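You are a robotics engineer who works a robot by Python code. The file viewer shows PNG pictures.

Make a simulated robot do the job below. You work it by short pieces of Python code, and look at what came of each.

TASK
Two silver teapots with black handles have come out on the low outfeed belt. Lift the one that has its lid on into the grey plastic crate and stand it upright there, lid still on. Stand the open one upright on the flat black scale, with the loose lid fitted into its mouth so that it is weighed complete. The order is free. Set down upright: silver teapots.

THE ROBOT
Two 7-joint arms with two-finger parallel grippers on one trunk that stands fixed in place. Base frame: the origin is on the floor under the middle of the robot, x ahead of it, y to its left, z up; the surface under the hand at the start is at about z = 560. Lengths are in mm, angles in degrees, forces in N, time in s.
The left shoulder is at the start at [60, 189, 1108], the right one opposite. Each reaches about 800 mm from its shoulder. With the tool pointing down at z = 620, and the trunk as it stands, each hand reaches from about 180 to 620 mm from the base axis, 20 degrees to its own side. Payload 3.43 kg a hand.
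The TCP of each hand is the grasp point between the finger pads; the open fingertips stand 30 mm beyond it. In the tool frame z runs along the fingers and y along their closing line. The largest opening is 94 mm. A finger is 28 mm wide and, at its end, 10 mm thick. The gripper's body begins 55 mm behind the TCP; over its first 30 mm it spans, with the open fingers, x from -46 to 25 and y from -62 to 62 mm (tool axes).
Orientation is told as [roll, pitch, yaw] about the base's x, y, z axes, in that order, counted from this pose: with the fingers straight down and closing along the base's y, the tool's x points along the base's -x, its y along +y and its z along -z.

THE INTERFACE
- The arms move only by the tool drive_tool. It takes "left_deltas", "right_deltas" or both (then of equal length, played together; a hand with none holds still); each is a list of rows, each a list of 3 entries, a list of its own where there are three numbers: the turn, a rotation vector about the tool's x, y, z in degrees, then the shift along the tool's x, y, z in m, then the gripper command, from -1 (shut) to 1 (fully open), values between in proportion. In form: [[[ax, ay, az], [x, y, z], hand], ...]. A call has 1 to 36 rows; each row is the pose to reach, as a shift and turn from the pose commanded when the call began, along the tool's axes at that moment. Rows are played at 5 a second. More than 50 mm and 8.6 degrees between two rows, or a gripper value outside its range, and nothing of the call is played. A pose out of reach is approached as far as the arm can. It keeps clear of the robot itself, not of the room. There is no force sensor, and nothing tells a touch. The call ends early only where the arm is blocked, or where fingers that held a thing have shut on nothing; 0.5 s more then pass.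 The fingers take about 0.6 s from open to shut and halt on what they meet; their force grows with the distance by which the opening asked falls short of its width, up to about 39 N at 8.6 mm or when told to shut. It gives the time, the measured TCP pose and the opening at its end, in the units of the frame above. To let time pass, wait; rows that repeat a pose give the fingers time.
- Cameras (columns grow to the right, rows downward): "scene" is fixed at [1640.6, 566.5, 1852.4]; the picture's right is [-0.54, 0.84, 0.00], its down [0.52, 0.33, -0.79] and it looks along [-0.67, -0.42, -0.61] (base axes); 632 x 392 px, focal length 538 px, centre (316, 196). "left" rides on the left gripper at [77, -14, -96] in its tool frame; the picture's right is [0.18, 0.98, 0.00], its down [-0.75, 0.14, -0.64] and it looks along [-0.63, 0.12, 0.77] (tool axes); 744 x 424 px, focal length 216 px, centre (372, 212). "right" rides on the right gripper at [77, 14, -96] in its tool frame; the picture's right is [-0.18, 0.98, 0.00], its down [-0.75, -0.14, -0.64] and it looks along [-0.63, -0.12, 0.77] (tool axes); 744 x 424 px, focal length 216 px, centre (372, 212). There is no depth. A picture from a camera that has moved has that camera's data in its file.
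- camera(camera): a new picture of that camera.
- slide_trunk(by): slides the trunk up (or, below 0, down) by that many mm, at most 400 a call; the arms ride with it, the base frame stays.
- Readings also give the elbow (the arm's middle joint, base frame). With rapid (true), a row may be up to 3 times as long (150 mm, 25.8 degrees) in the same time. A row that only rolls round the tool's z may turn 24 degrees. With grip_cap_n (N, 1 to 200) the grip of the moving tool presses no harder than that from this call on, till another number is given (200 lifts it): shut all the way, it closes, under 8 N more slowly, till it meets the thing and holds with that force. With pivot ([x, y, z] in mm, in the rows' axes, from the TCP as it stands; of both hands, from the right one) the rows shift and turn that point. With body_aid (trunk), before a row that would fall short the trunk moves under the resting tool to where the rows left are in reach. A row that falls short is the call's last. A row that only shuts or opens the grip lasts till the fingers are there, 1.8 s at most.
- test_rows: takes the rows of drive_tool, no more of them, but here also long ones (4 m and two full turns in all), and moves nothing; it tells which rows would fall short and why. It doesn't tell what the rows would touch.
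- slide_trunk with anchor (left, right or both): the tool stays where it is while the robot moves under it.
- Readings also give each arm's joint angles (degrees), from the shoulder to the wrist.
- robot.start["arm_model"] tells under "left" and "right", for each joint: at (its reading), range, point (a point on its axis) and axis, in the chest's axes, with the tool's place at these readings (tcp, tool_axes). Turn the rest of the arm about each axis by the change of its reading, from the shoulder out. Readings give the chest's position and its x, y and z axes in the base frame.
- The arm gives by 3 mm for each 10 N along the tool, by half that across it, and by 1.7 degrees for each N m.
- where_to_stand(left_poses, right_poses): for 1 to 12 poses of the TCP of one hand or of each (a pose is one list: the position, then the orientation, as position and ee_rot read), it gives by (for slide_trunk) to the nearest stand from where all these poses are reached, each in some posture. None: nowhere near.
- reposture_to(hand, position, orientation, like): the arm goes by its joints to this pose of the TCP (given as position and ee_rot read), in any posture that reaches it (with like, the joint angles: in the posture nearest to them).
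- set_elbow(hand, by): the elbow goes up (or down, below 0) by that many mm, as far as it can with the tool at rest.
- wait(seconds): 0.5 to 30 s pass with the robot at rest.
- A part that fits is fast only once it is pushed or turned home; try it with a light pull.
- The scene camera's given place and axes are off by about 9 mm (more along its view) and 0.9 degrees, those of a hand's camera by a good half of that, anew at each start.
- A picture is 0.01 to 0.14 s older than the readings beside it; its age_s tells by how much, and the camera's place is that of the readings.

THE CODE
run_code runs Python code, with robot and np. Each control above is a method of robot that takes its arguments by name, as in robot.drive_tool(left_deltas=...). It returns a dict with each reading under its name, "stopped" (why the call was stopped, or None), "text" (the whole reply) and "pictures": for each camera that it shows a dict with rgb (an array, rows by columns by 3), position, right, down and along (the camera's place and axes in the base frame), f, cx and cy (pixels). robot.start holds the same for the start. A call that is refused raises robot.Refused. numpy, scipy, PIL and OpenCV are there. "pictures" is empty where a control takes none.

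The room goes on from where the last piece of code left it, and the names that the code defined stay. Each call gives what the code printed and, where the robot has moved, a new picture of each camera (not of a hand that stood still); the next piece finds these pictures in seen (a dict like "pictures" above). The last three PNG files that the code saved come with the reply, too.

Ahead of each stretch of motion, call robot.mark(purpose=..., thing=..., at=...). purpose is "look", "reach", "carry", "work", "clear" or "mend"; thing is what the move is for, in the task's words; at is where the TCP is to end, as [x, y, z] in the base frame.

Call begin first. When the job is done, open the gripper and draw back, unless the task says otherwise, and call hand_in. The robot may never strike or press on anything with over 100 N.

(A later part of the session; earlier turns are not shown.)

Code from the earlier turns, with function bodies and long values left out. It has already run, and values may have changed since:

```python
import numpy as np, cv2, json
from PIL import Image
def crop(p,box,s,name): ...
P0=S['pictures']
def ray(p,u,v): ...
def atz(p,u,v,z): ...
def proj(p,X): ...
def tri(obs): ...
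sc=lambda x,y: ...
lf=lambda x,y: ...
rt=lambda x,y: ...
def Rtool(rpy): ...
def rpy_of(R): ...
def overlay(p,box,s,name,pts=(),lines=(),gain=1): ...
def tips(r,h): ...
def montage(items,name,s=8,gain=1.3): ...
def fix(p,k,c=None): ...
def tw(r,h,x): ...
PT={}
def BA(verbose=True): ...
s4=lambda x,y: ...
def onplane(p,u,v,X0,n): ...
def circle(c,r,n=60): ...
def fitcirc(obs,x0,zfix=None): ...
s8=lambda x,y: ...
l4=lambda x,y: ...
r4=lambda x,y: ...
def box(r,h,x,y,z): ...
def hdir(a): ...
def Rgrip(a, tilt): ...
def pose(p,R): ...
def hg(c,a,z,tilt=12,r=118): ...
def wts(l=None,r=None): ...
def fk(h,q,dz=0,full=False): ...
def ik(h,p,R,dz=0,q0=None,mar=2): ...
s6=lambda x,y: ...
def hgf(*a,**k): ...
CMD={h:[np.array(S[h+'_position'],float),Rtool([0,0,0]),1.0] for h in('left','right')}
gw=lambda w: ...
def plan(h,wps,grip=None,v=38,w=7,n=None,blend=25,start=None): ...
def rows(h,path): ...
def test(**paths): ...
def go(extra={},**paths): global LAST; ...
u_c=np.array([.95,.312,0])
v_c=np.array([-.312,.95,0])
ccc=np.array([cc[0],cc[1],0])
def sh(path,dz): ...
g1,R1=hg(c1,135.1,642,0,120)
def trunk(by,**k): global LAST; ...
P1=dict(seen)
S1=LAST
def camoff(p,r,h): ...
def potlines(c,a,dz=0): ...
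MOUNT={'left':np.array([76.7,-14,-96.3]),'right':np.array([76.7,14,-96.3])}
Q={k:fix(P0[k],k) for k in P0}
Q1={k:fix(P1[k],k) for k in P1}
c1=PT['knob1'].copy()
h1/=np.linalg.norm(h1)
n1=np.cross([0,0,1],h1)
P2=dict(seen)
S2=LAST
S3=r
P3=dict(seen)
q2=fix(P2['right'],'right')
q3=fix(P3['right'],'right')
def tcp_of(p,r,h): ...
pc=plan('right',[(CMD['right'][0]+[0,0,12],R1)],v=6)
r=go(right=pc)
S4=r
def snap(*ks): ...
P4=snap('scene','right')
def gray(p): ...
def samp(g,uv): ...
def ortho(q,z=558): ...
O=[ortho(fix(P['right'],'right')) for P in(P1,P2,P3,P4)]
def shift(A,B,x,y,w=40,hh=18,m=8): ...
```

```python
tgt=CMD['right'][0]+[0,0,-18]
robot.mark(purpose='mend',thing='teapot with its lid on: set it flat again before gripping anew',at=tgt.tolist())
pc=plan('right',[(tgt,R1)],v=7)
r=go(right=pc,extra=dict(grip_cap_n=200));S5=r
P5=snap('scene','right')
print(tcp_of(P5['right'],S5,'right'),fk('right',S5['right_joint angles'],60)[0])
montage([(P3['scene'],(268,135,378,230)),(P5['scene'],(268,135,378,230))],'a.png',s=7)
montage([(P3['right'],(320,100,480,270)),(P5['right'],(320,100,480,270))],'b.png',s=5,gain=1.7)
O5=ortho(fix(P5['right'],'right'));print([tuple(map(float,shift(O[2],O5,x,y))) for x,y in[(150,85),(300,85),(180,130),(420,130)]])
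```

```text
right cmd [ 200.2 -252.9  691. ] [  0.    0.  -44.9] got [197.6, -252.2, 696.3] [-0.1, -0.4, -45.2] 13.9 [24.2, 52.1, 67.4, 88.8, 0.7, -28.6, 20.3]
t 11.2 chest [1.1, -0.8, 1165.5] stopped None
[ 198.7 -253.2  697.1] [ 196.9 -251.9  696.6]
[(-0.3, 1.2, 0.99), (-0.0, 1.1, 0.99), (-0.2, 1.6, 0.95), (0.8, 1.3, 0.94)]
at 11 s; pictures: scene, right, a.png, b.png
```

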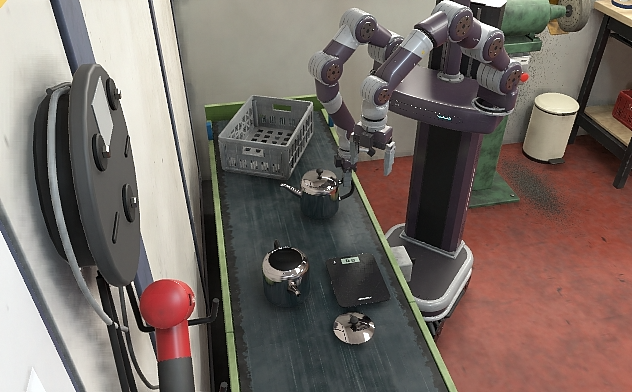

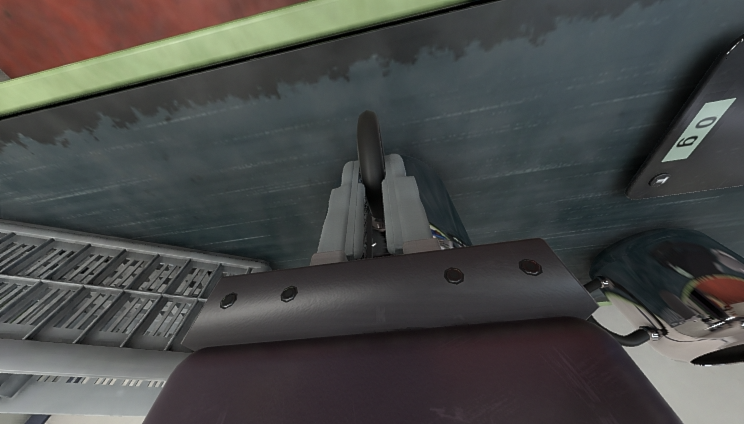

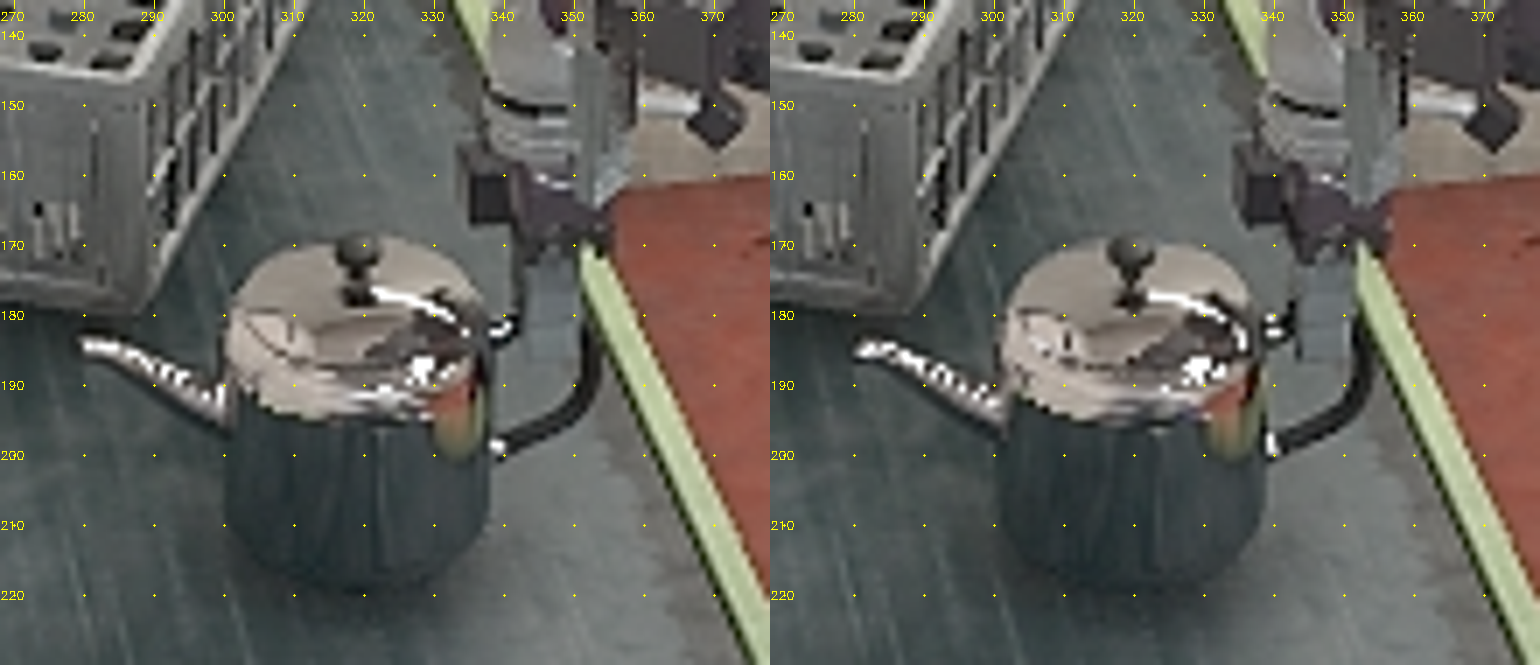

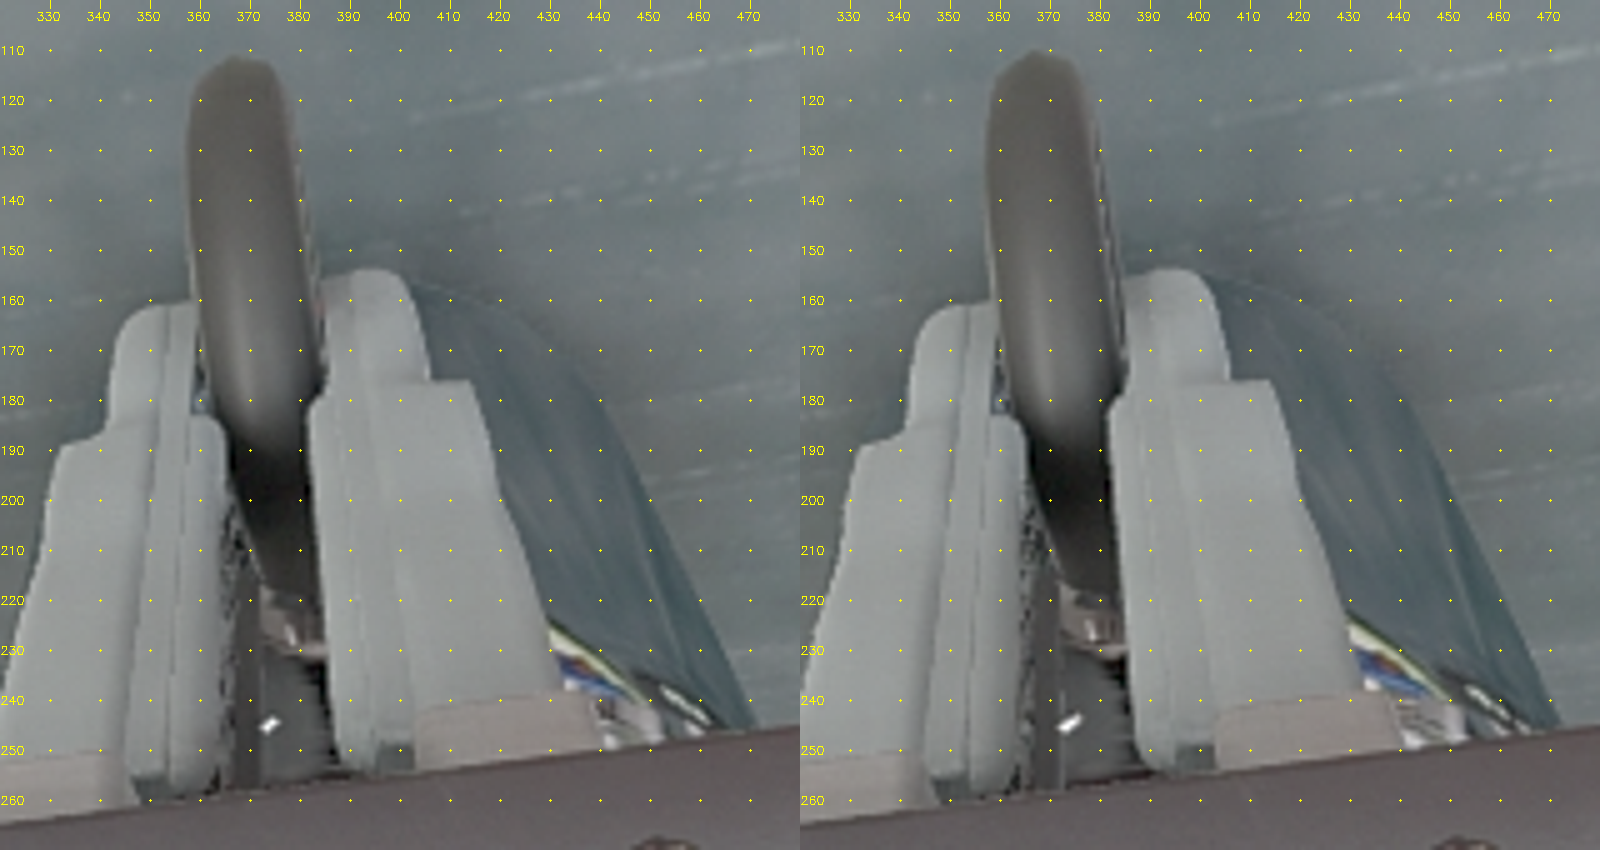

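```python
r4=lambda x,y:(Q['right'],270+x/4,y/4)
outl=[r4(*a) for a in[(199,220),(212,140),(255,68),(315,25),(375,12),(440,28),(520,90),(553,160),(562,240),(545,330),(500,405),(440,448),(385,456),(325,443),(245,378),(210,300)]]
for z in(660,670,680): print(z,fitcirc(outl,[278,-332,z,73],z))
def match(A,B,box,m=8):
    T=gray(A)[box[1]:box[3],box[0]:box[2]];I=gray(B)[box[1]-m:box[3]+m,box[0]-m:box[2]+m]
    c=cv2.matchTemplate(I,T,cv2.TM_CCOEFF_NORMED);c2_=cv2.resize(c,None,fx=10,fy=10,interpolation=cv2.INTER_LANCZOS4)
    j,i=np.unravel_index(c2_.argmax(),c2_.shape);return np.array([(i-4.5)/10-m,(j-4.5)/10-m]),c.max()
new={}
for n,b in dict(knob1=(310,166,323,181),spout1=(275,181,292,194)).items():
    d,c=match(P0['scene'],P5['scene'],b);uv=proj(Q['scene'],PT[n])+d;new[n]=atz(Q['scene'],*uv,PT[n][2]);print(n,d,c,new[n],(new[n]-PT[n])@h1,(new[n]-PT[n])@n1)
q5=fix(P5['right'],'right')
c1b=c1+h1*10+n1*1.5
hp=[(74,679),(92.5,681.3),(106,683.4),(122,673.6),(130.7,652),(127,631.5),(110,613),(94,604),(74,600)]
def potlines(c,a,dz=0):
    c=np.array([c[0],c[1],dz]);h=hdir(a)
    return [circle(c+[0,0,566],72),circle(c+[0,0,660],73),circle(c+[0,0,705],62),[c+h*r+[0,0,z] for r,z in hp]]
overlay(q5,(290,90,490,270),6,'a.png',lines=potlines(c1b,135.1),gain=1.6)
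overlay(Q1['right'],(290,100,480,280),6,'b.png',lines=potlines(c1,135.1),gain=1.6)
overlay(fix(P5['scene'],'scene'),(268,135,378,230),10,'c.png',lines=potlines(c1b,135.1)+tips(S5,'right'),gain=1.4)
t5=np.array([197.7,-252.4,696.7]);print((t5-c1b)@h1,(t5-c1b)@n1)
```

```text
660 (array([ 281.1, -332.1,  659.9,   77.1]), np.float64(0.6202911313862522))
670 (array([ 280.1, -331.8,  670. ,   75.4]), np.float64(0.6062473403020725))
680 (array([ 279.1, -331.5,  679.2,   73.6]), np.float64(0.5922035492095389))
knob1 [ 2.8 -0.3] 0.9707429 [ 271.1 -324.6  738.1] 10.653756032037082 -0.01689219482498801
spout1 [ 2.9 -0.2] 0.9561569 [ 374.7 -425.4  701.8] 10.751324562443571 -0.7655955263355767
103.5950023498466 -0.9930608328952998
at 11 s; pictures: a.png, b.png, c.png
```

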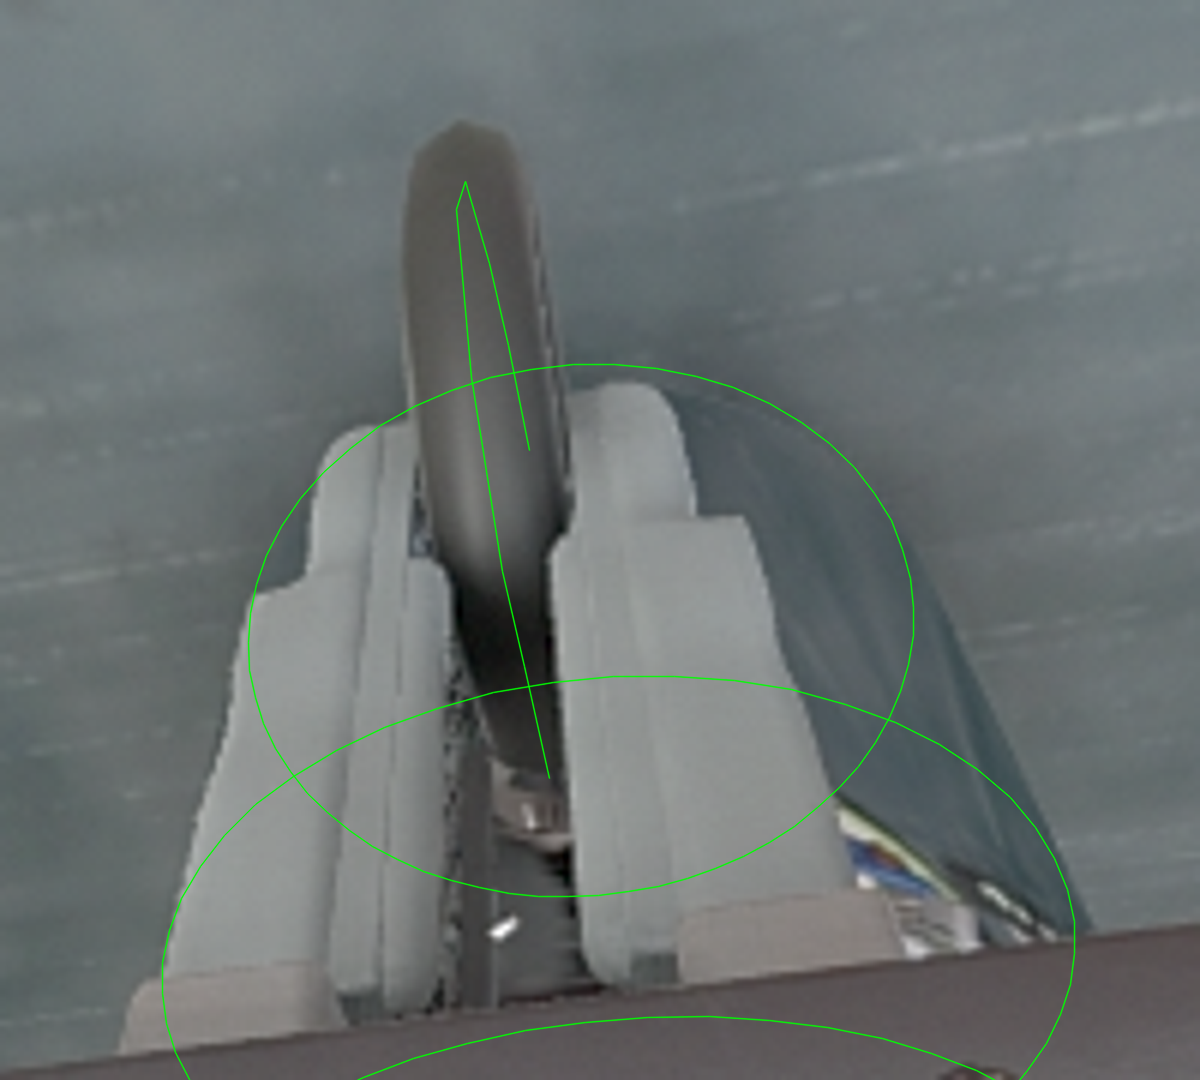

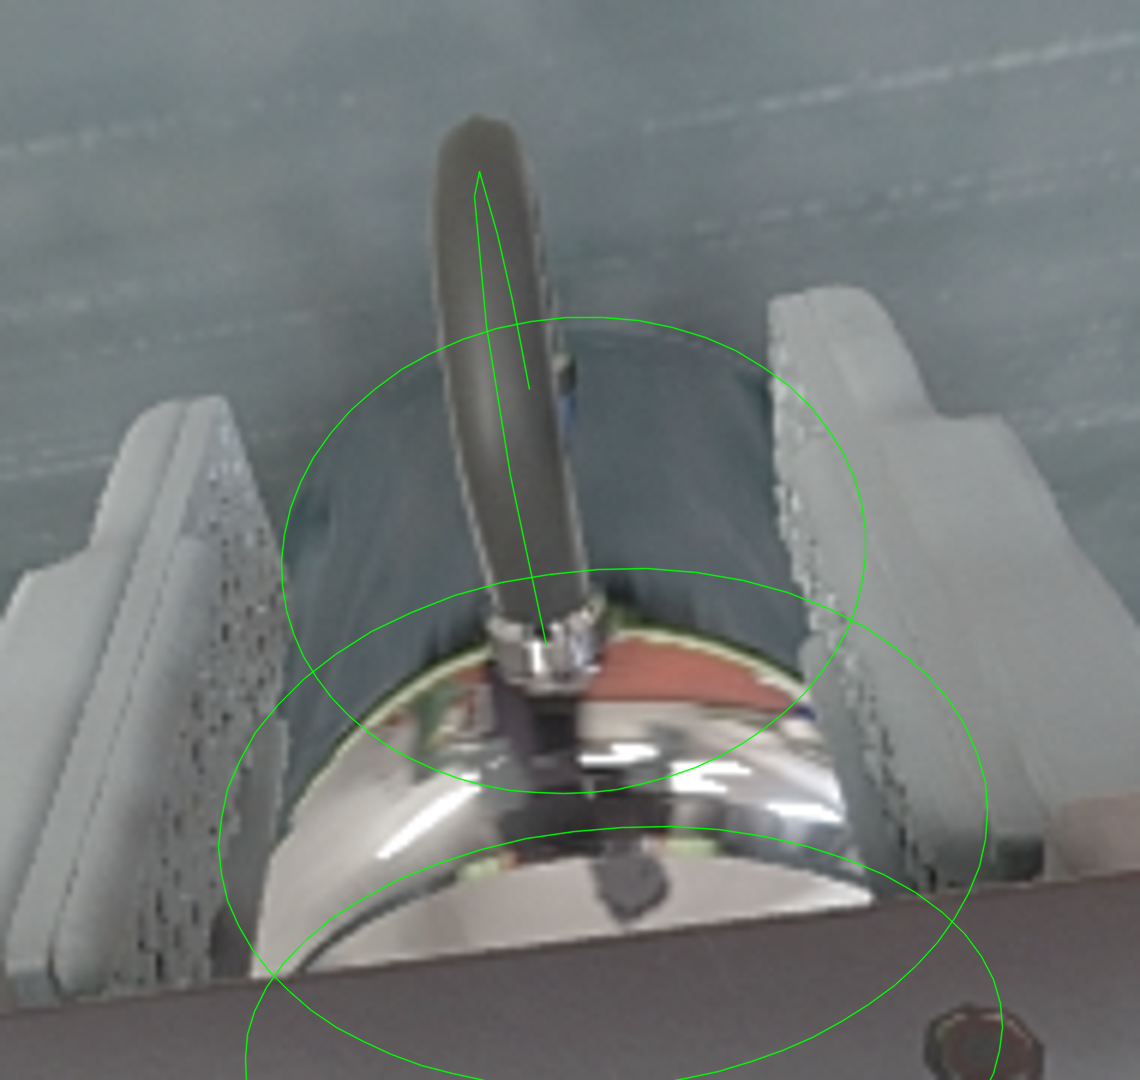

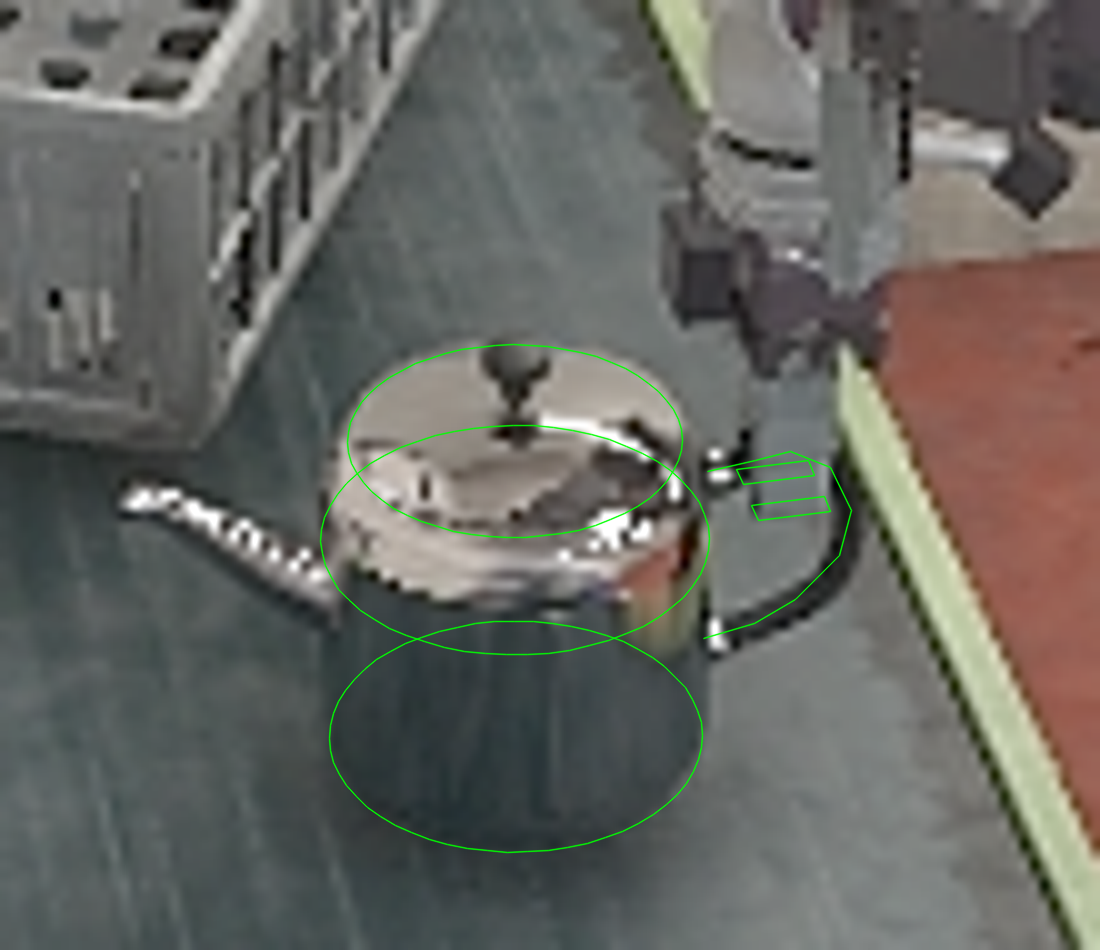

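```python
tgt=CMD['right'][0]-h1*15+[0,0,-2]
robot.mark(purpose='mend',thing='teapot with its lid on: grip the handle at its root, fingertips braced on the body',at=tgt.tolist())
pc=[(CMD['right'][0]+[0,0,1],R1,gw(23))]
pc+=plan('right',[(tgt,R1)],v=7,start=pc[-1])
r=go(right=pc);S6=r
P6=snap('scene','right')
def est(P,r,h,dz): 
    return (tcp_of(P[h],r,h)+np.array(r[h+'_position'])+fk(h,r[h+'_joint angles'],dz)[0])/3
c1b=c1+h1*10.5
t6=est(P6,S6,'right',60);print(t6,(t6-c1b)@h1,(t6-c1b)@n1)
def potmove(P):
  for n,b in dict(knob1=(310,166,323,181),spout1=(275,181,292,194)).items():
    d,c=match(P0['scene'],P['scene'],b);uv=proj(Q['scene'],PT[n])+d;X=onplane(Q['scene'],*uv,PT[n],n1);print(n,d,c,(X-PT[n])@h1,(X-PT[n])[2])
potmove(P6)
montage([(P5['scene'],(268,135,378,230)),(P6['scene'],(268,135,378,230))],'a.png',s=7)
montage([(P5['right'],(320,70,480,270)),(P6['right'],(320,70,480,270))],'b.png',s=5,gain=1.7)
```

```text
right cmd [ 210.8 -263.5  689. ] [  0.    0.  -44.9] got [209.7, -263.5, 691.4] [0.0, 0.2, -45.1] 22.5 [26.4, 53.1, 65.3, 86.9, 0.2, -25.3, 18.5]
t 12.8 chest [2.1, -1.2, 1166.1] stopped None
[ 209.6 -263.6  691.8] 86.76068452115415 0.02471997088862406
knob1 [ 2.8 -0.7] 0.9537671 10.660977337647092 1.318491411490072
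spout1 [ 2.9 -0.2] 0.95692647 10.845758843938103 -0.552657222204175
at 13 s; pictures: scene, right, a.png, b.png
```

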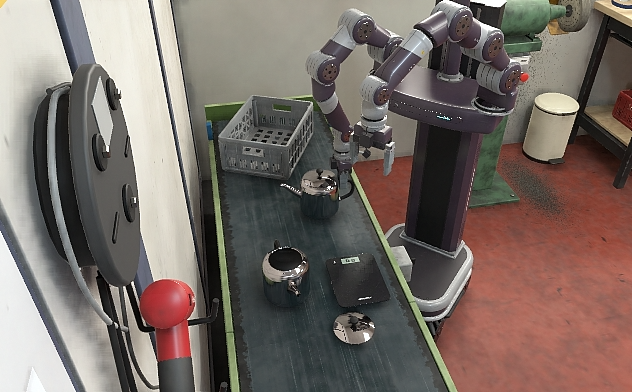

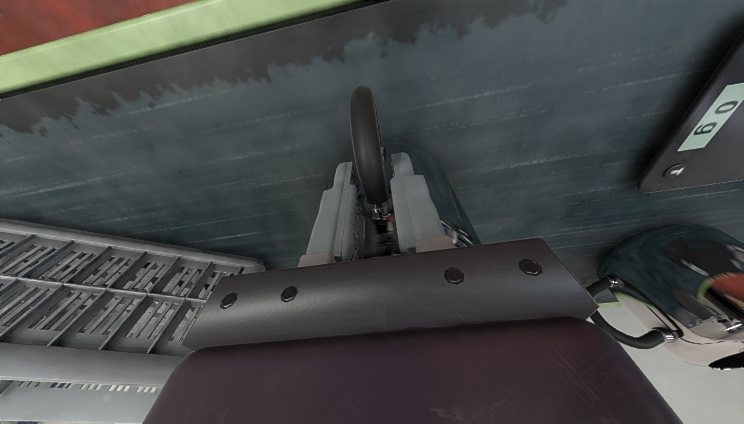

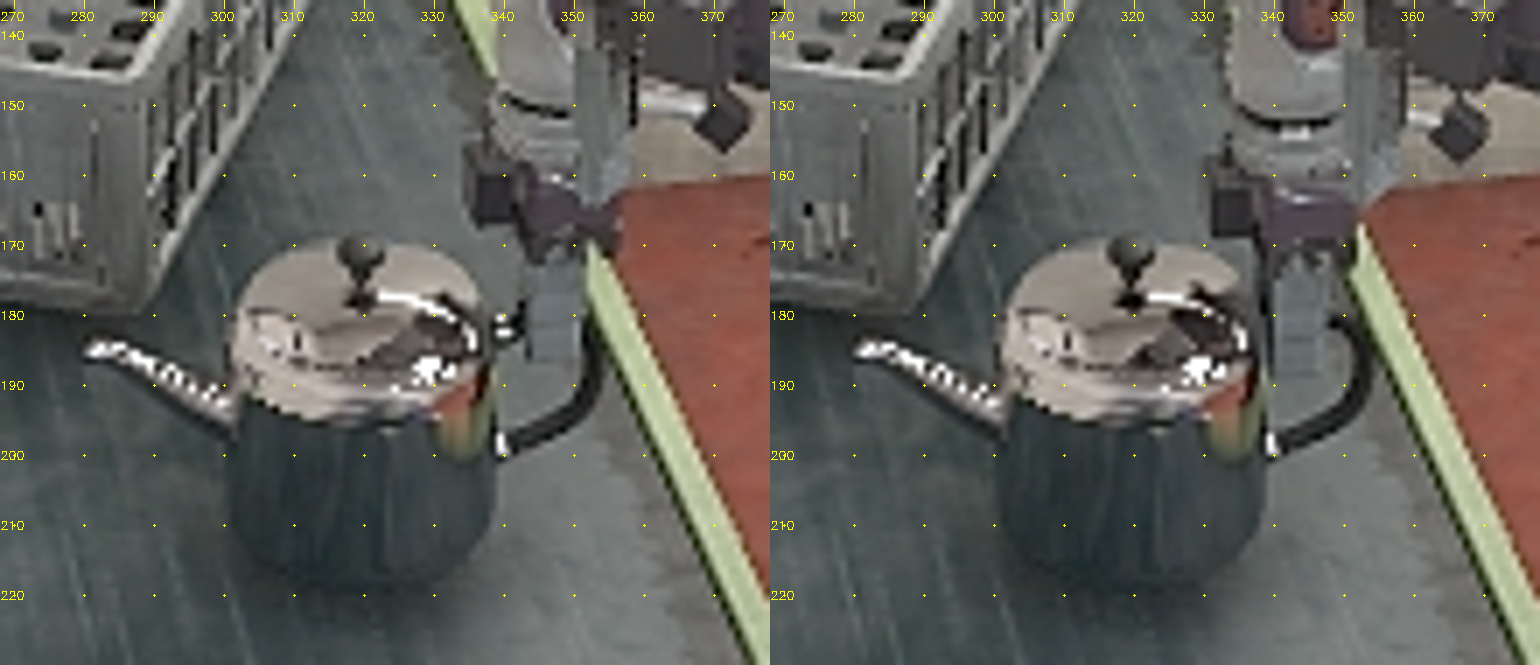

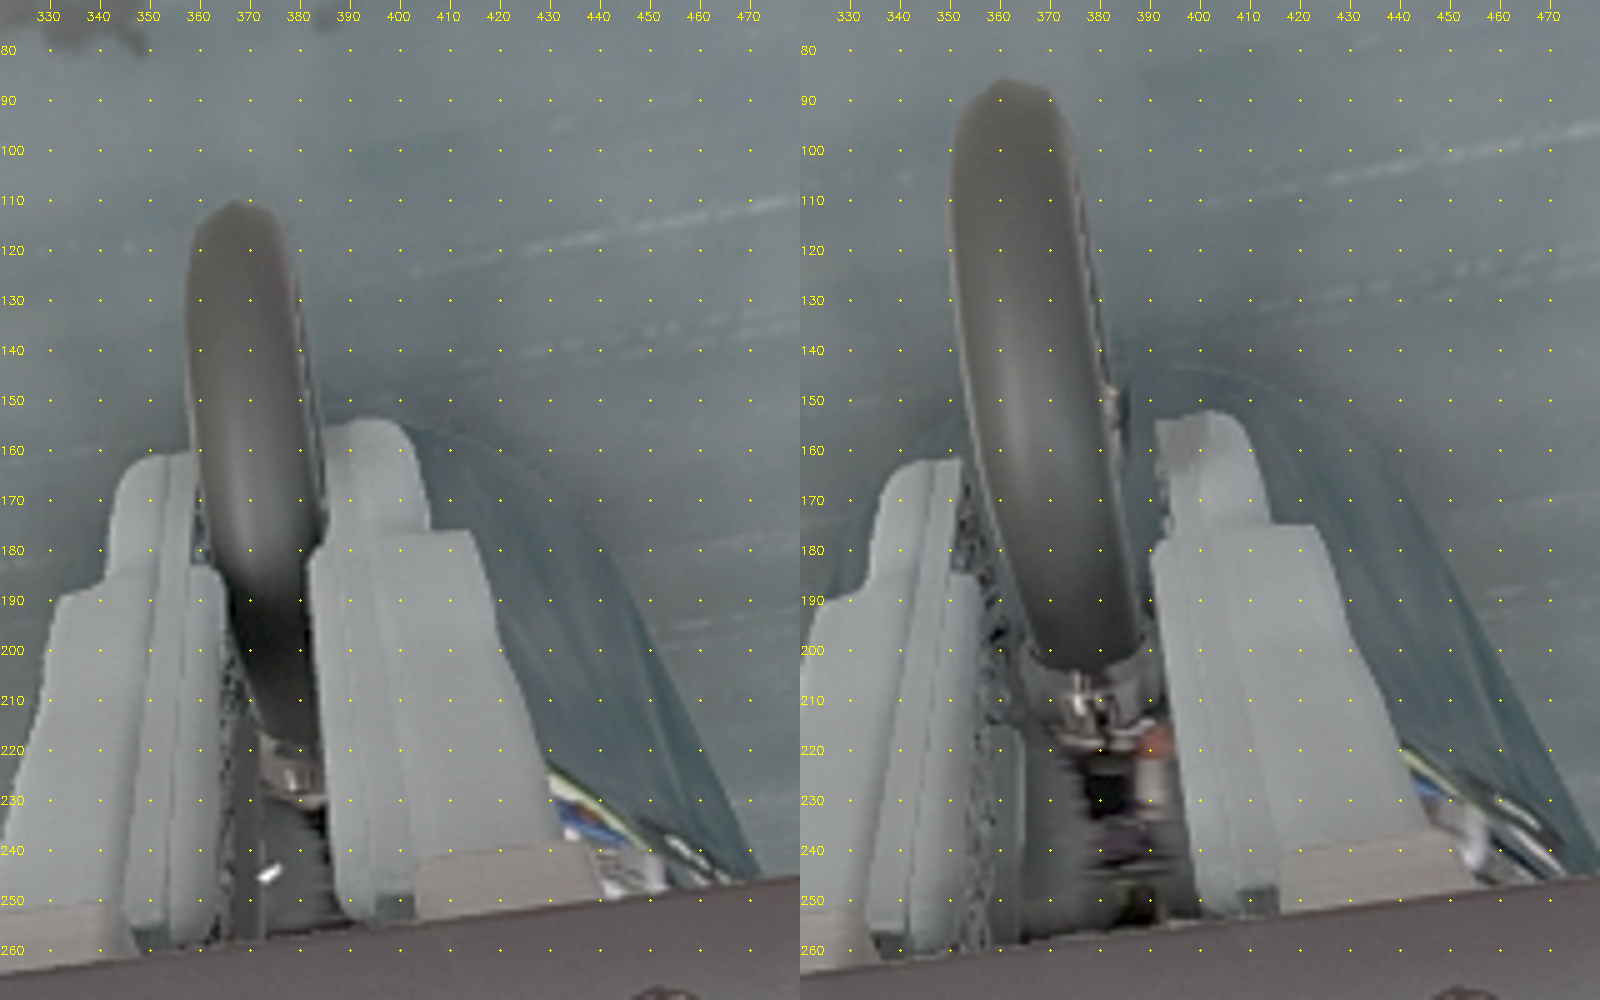

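```python
tgt=CMD['right'][0]-h1*1.0+[0,0,-1.5]
robot.mark(purpose='mend',thing='teapot with its lid on: grip the handle at its root',at=tgt.tolist())
r=go(right=[(tgt,R1,gw(23)),(tgt,R1,-1)]);S7=r;P7=snap('scene','right')
robot.mark(purpose='carry',thing='teapot with its lid on, into the grey crate',at=[68.,-698.,696.])
r=go(right=plan('right',[(tgt+[0,0,20],R1)],v=7));S8=r;P8=snap('scene','right')
for P,SS in((P7,S7),(P8,S8)):
    t=est(P,SS,'right',60);print(t,(t-c1b)@h1,(t-c1b)@n1);potmove(P)
montage([(P7['scene'],(268,135,378,230)),(P8['scene'],(268,135,378,230))],'a.png',s=7)
montage([(P7['right'],(320,70,480,270)),(P8['right'],(320,70,480,270))],'b.png',s=5,gain=1.7)
```

```text
right cmd [ 211.5 -264.2  687.5] [  0.    0.  -44.9] got [209.2, -262.7, 690.8] [-0.2, 0.5, -45.1] 13.8 [26.5, 53.2, 65.1, 86.8, 0.0, -24.7, 18.6]
t 13.5 chest [1.0, 0.4, 1166.3] stopped None
right cmd [ 211.5 -264.2  707.5] [  0.    0.  -44.9] got [209.4, -263.5, 711.0] [-0.1, 0.9, -45.1] 13.9 [26.6, 48.6, 65.1, 91.1, -0.4, -24.0, 18.9]
t 14.8 chest [2.5, -0.8, 1166.3] stopped None
[ 209.3 -263.2  691.4] 87.22192820035788 -0.04028343177731903
knob1 [ 3.1 -0.8] 0.9581053 11.412064099523413 1.6516303093711713
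spout1 [ 2.9 -0.2] 0.9621533 10.825103328753324 -1.0009810391276233
[ 209.8 -263.5  711.4] 86.68303482918147 -0.13854997298666852
knob1 [ 2.6 -4.5] 0.9174432 9.587463977121528 18.238130582362487
spout1 [ 2.3 -3. ] 0.9473729 9.222755841633925 12.28772752197085
at 15 s; pictures: scene, right, a.png, b.png
```

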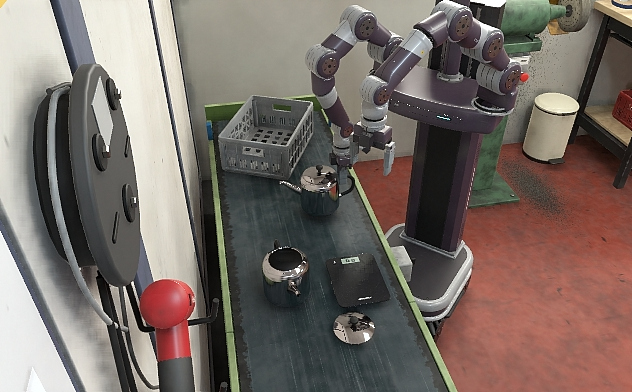

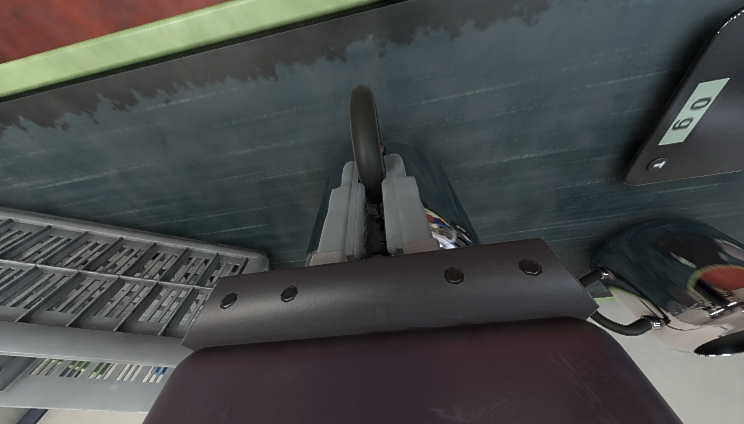

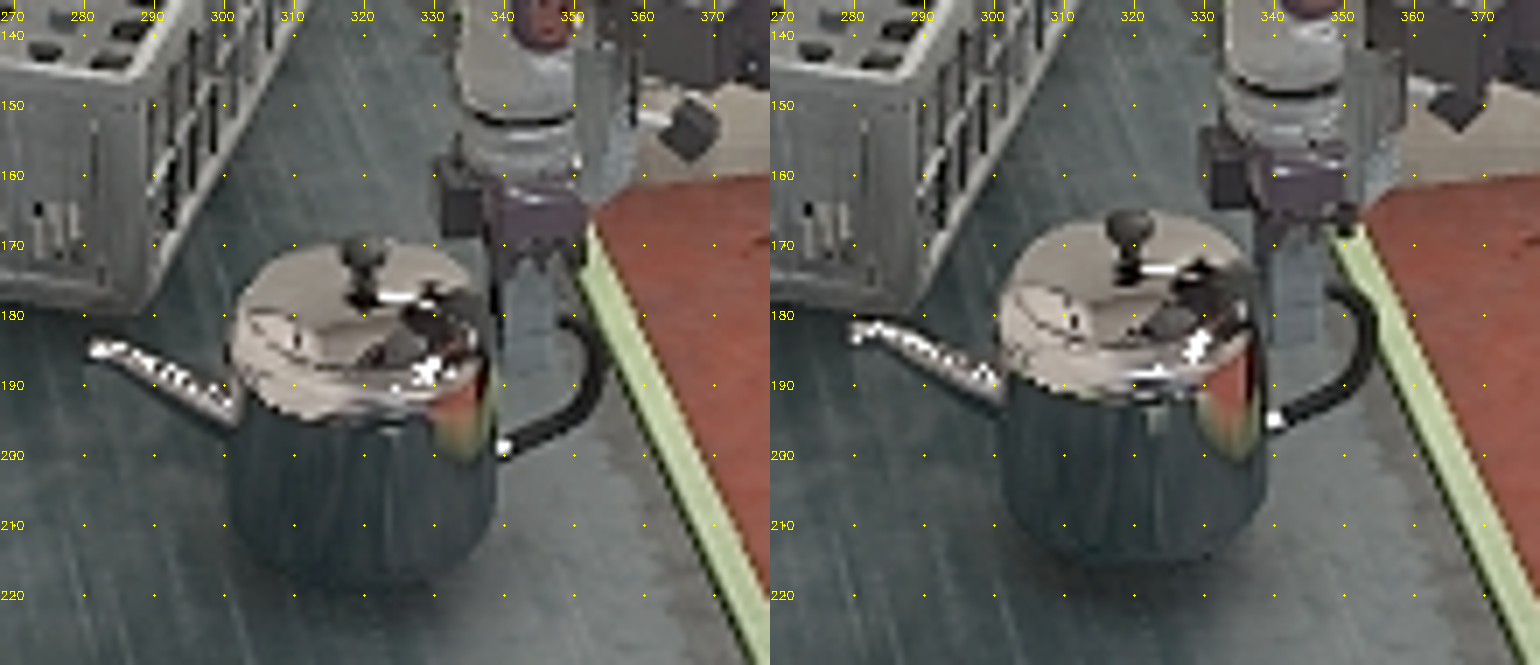

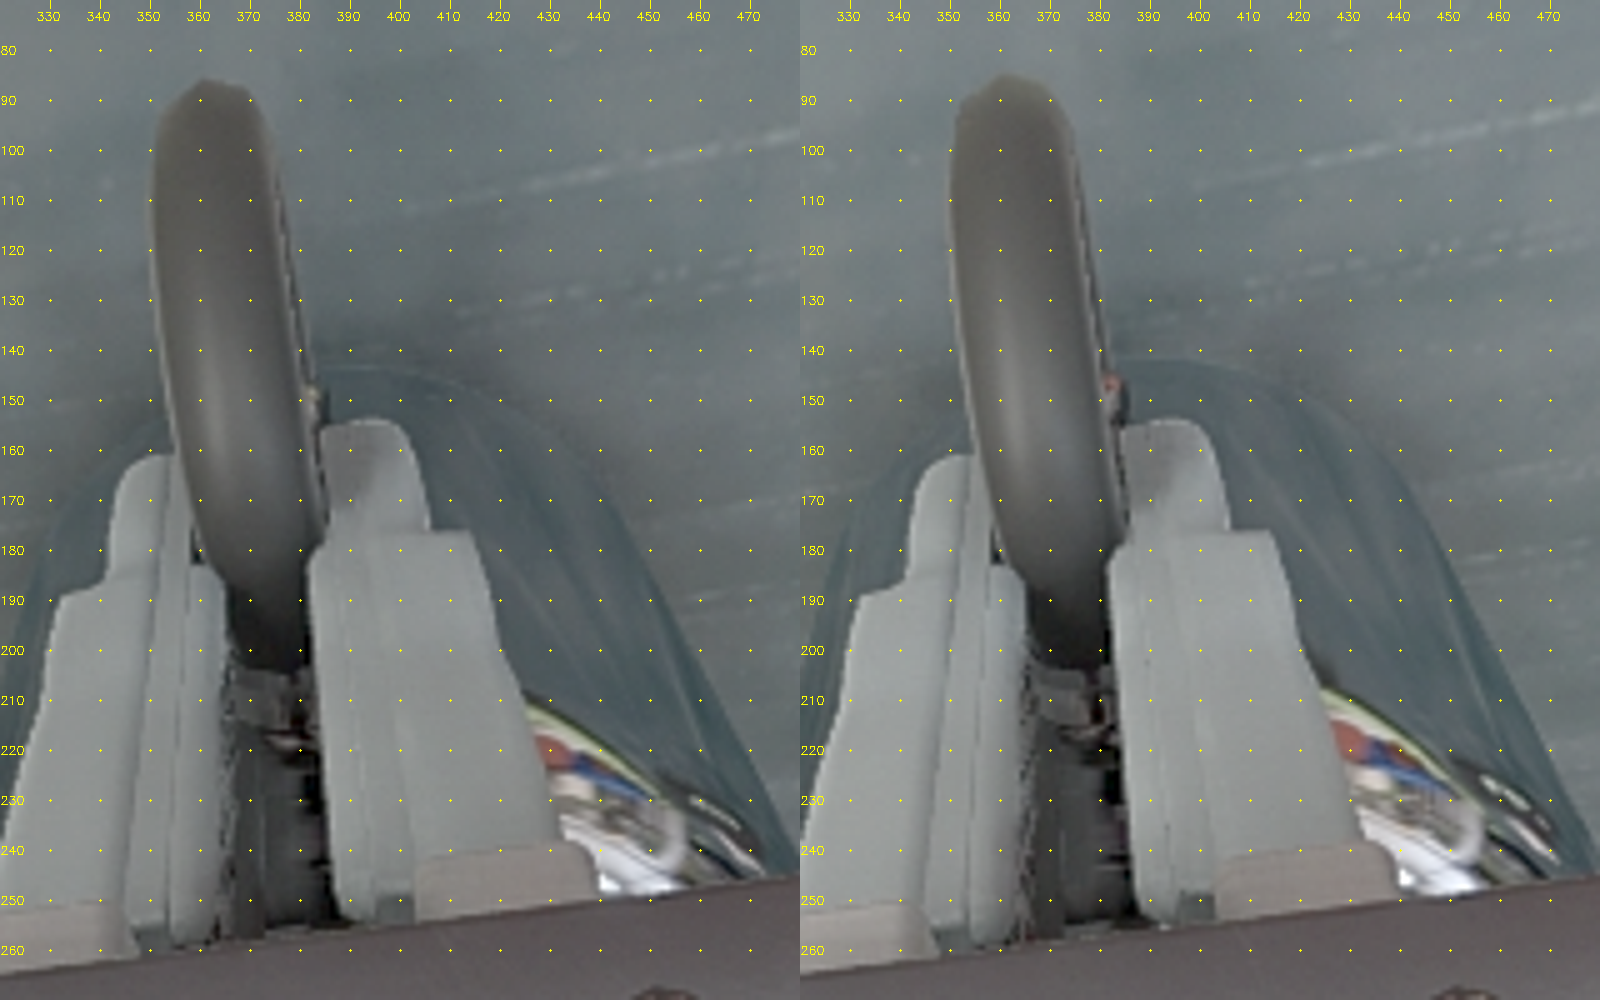

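```python
CMD['right'][0]=np.array([209.8,-263.5,712.])
aC=55
gC,RC=hg(ccc,aC,696,0,87)
robot.mark(purpose='carry',thing='teapot with its lid on, into the grey crate',at=gC.tolist())
pc=plan('right',[hg((295,-352),130,770,0,87),hg((318,-415),112,892,0,87),hg((200,-590),82,895,0,87),(gC+[0,0,190],RC)],v=28,w=5,blend=25)
print(len(pc),gC)
for p,R,g in pc[::2]: print(p,p-R[:,0]*87-[0,0,137])
t=robot.test_rows(right_deltas=rows('right',pc));print(t['text'])
if 'every row' in t['text']:
    r=go(right=pc);S9=r;P9=snap('scene','right')
    montage([(P8['right'],(320,70,480,270)),(P9['right'],(320,70,480,270))],'b.png',s=5,gain=1.7)
    montage([(P9['scene'],(200,40,340,190))],'a.png',s=7)
```

```text
24 [  90.5 -661.5  696. ]
[ 213.2 -266.1  718.8] [ 274.2 -328.1  581.8]
[ 233.2 -281.5  759.5] [ 290.2 -347.2  622.5]
[ 252.6 -299.7  805.7] [ 302.1 -371.2  668.7]
[ 270.1 -318.6  852.1] [ 310.7 -395.5  715.1]
[ 277.5 -345.4  886.6] [ 308.2 -426.8  749.6]
[ 261.  -390.7  892.9] [ 279.2 -475.8  755.9]
[ 239.9 -439.6  893.9] [ 245.  -526.4  756.9]
[ 217.9 -488.   894.5] [ 209.9 -574.7  757.5]
[ 189.6 -532.7  893.3] [ 170.1 -617.5  756.3]
[ 157.2 -575.   890.9] [ 127.2 -656.7  753.9]
[ 124.7 -617.2  888.5] [  84.6 -694.4  751.5]
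[  95.4 -655.2  886.4] [  46.9 -727.4  749.4]
every row is in reach
right cmd [  90.5 -661.5  886. ] [   0.    0. -125.] got [90.8, -660.8, 881.6] [0.3, 0.4, -125.2] 13.7 [86.7, 48.3, 24.6, 70.0, 0.9, 37.0, 37.7]
t 20.1 chest [1.3, -3.2, 1165.9] stopped None
at 20 s; pictures: scene, right, b.png, a.png
```

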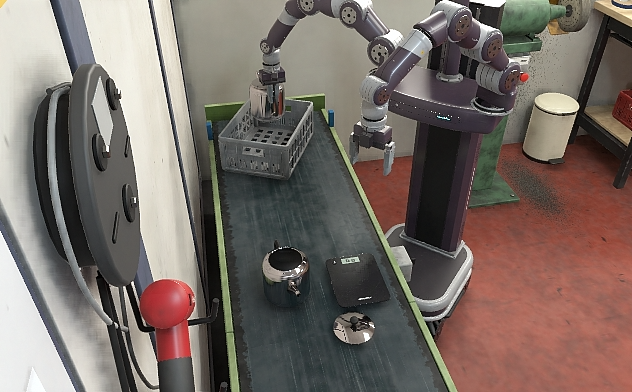

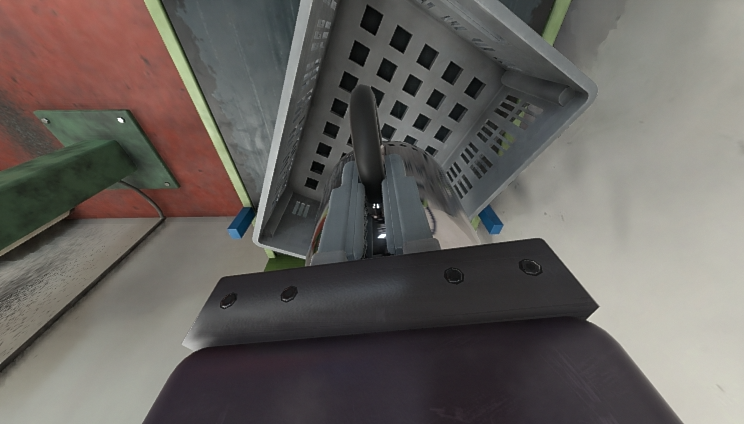

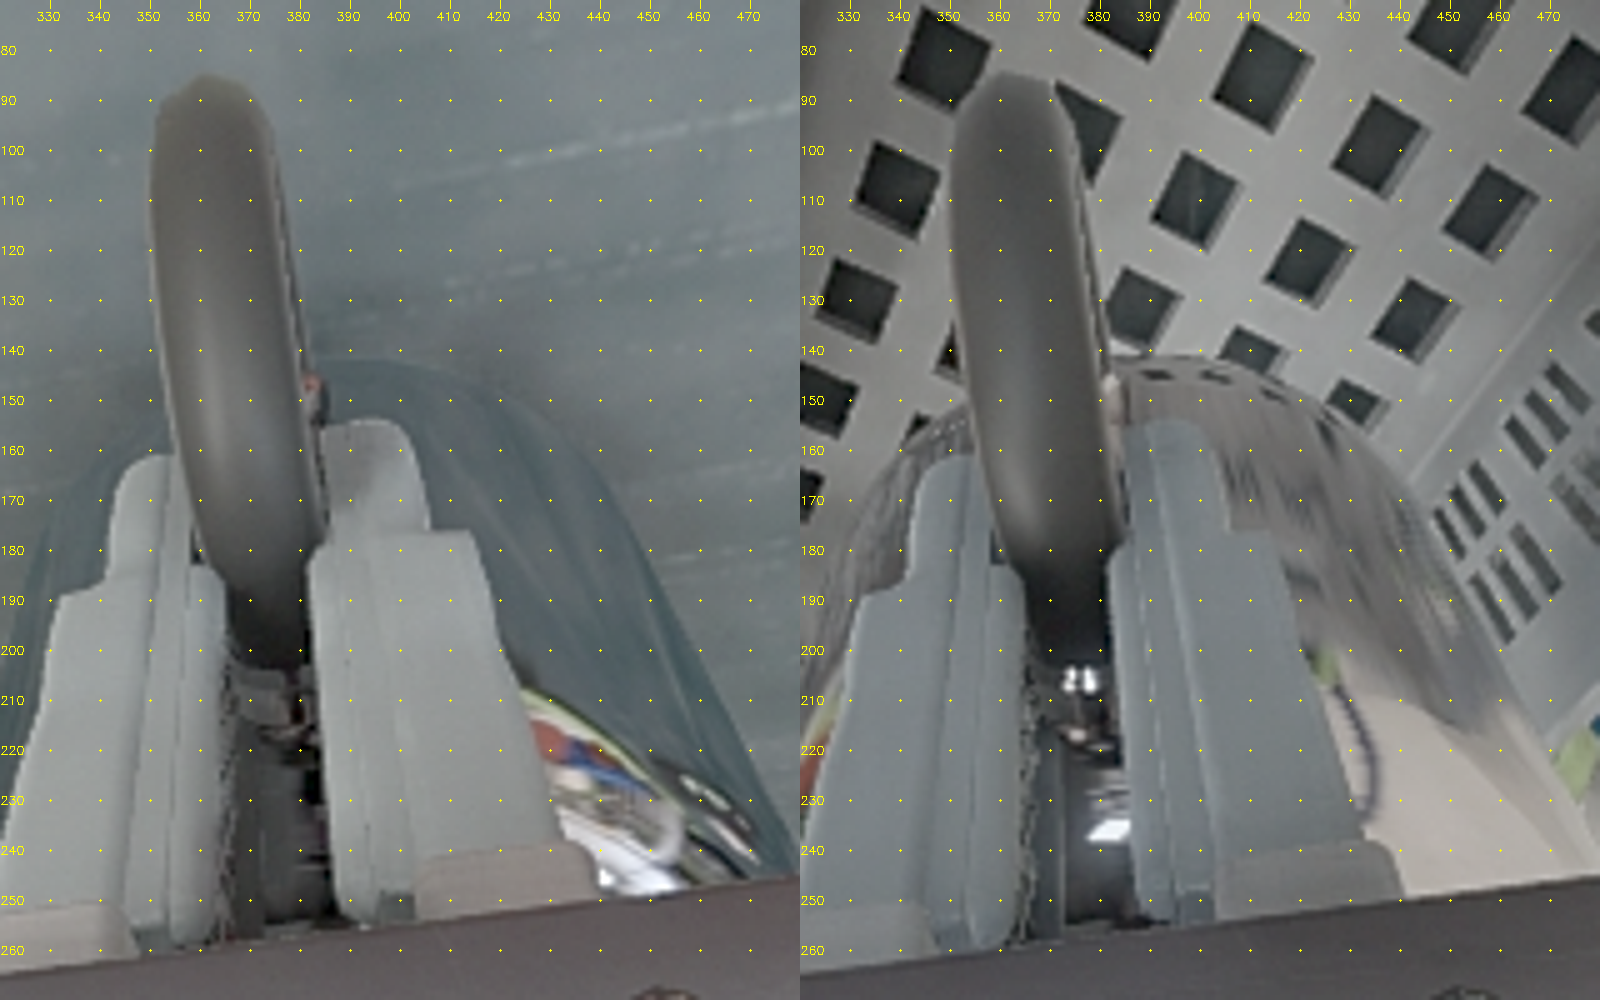

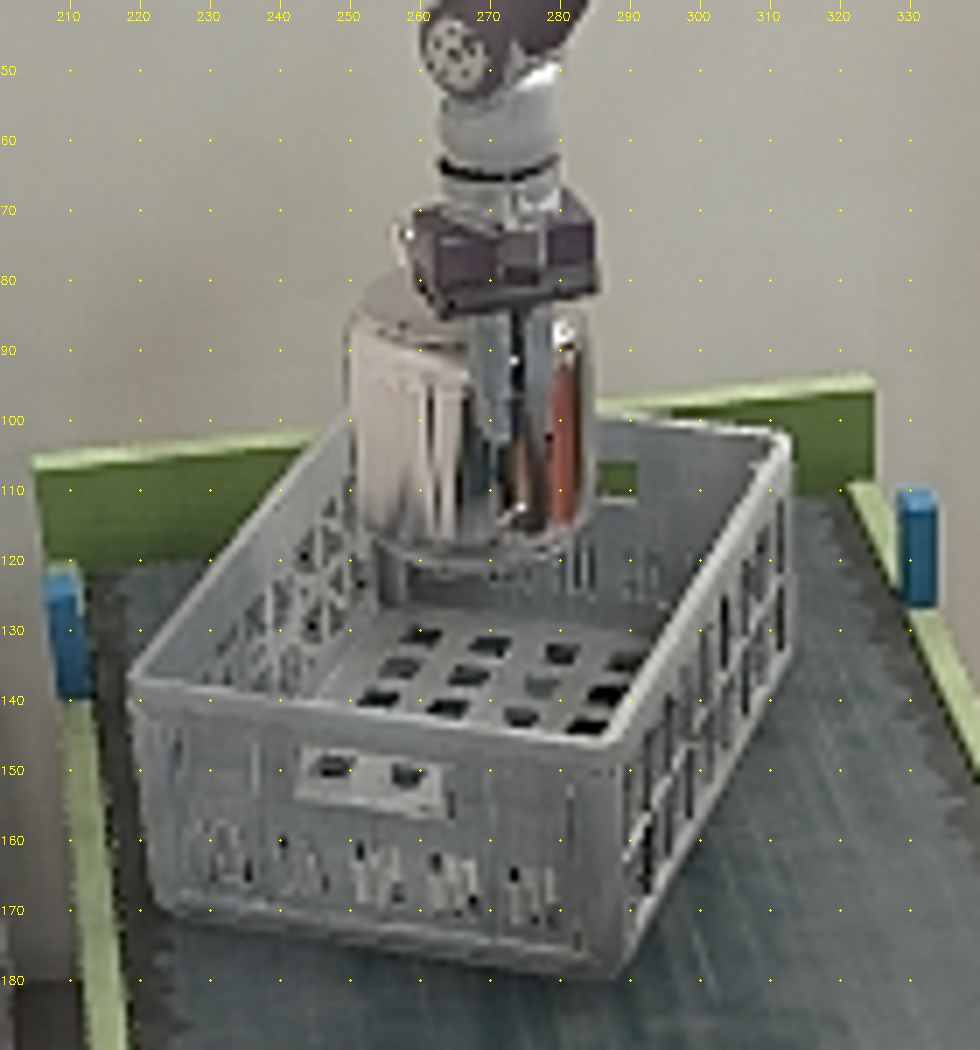

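```python
q9=fix(P9['right'],'right')
for uv in[(597,90),(253,241),(301,0),(490,0),(480,205)]: print(uv,atz(q9,*uv,727),(atz(q9,*uv,727)-ccc)@u_c,(atz(q9,*uv,727)-ccc)@v_c)
print(tri([(Q['right'],481/4,192/4),(q9,475,87.5)]),tri([(Q['right'],535/4,130/4),(q9,452.5,72.5)]))
for top,bot in[((465,148),(458,178)),((522,84),(514,118)),((582,14),(570,50))]:
    B=atz(Q['right'],bot[0]/4,bot[1]/4,560)
    print([ (d,round(float(np.linalg.norm(proj(Q['right'],B+[0,0,d])-np.array(top)/4)),1)) for d in(6,10,14,18,22,26,30)])
montage([(P9['right'],(410,30,530,130)),(P0['right'],(70,0,190,100))],'a.png',s=7)
print(est(P9,S9,'right',60))
```

```text
(597, 90) [ 273.3 -809.4  727. ] 197.12107132111348 -145.44749635879654
(253, 241) [-188.3 -658.2  727. ] -194.2453943153677 142.28330190372702
(301, 0) [ 115.5 -555.1  727. ] 126.56171456143606 145.3668351440837
(490, 0) [ 226.  -666.7  727. ] 196.67460734475014 4.929618336665518
(480, 205) [ 114.8 -862.2  727. ] 30.12490665649632 -146.0845687269085
(array([ 192.8, -749.1,  634.6]), [11.2, 11.2]) (array([ 179.9, -713. ,  629. ]), [12.3, 12.3])
[(6, 8.9), (10, 10.1), (14, 11.5), (18, 13.0), (22, 14.7), (26, 16.5), (30, 18.3)]
[(6, 9.7), (10, 10.7), (14, 12.0), (18, 13.4), (22, 15.0), (26, 16.6), (30, 18.4)]
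[(6, 10.5), (10, 11.4), (14, 12.6), (18, 14.0), (22, 15.5), (26, 17.1), (30, 18.7)]
[  90.5 -661.4  883.5]
at 20 s; pictures: a.png
```

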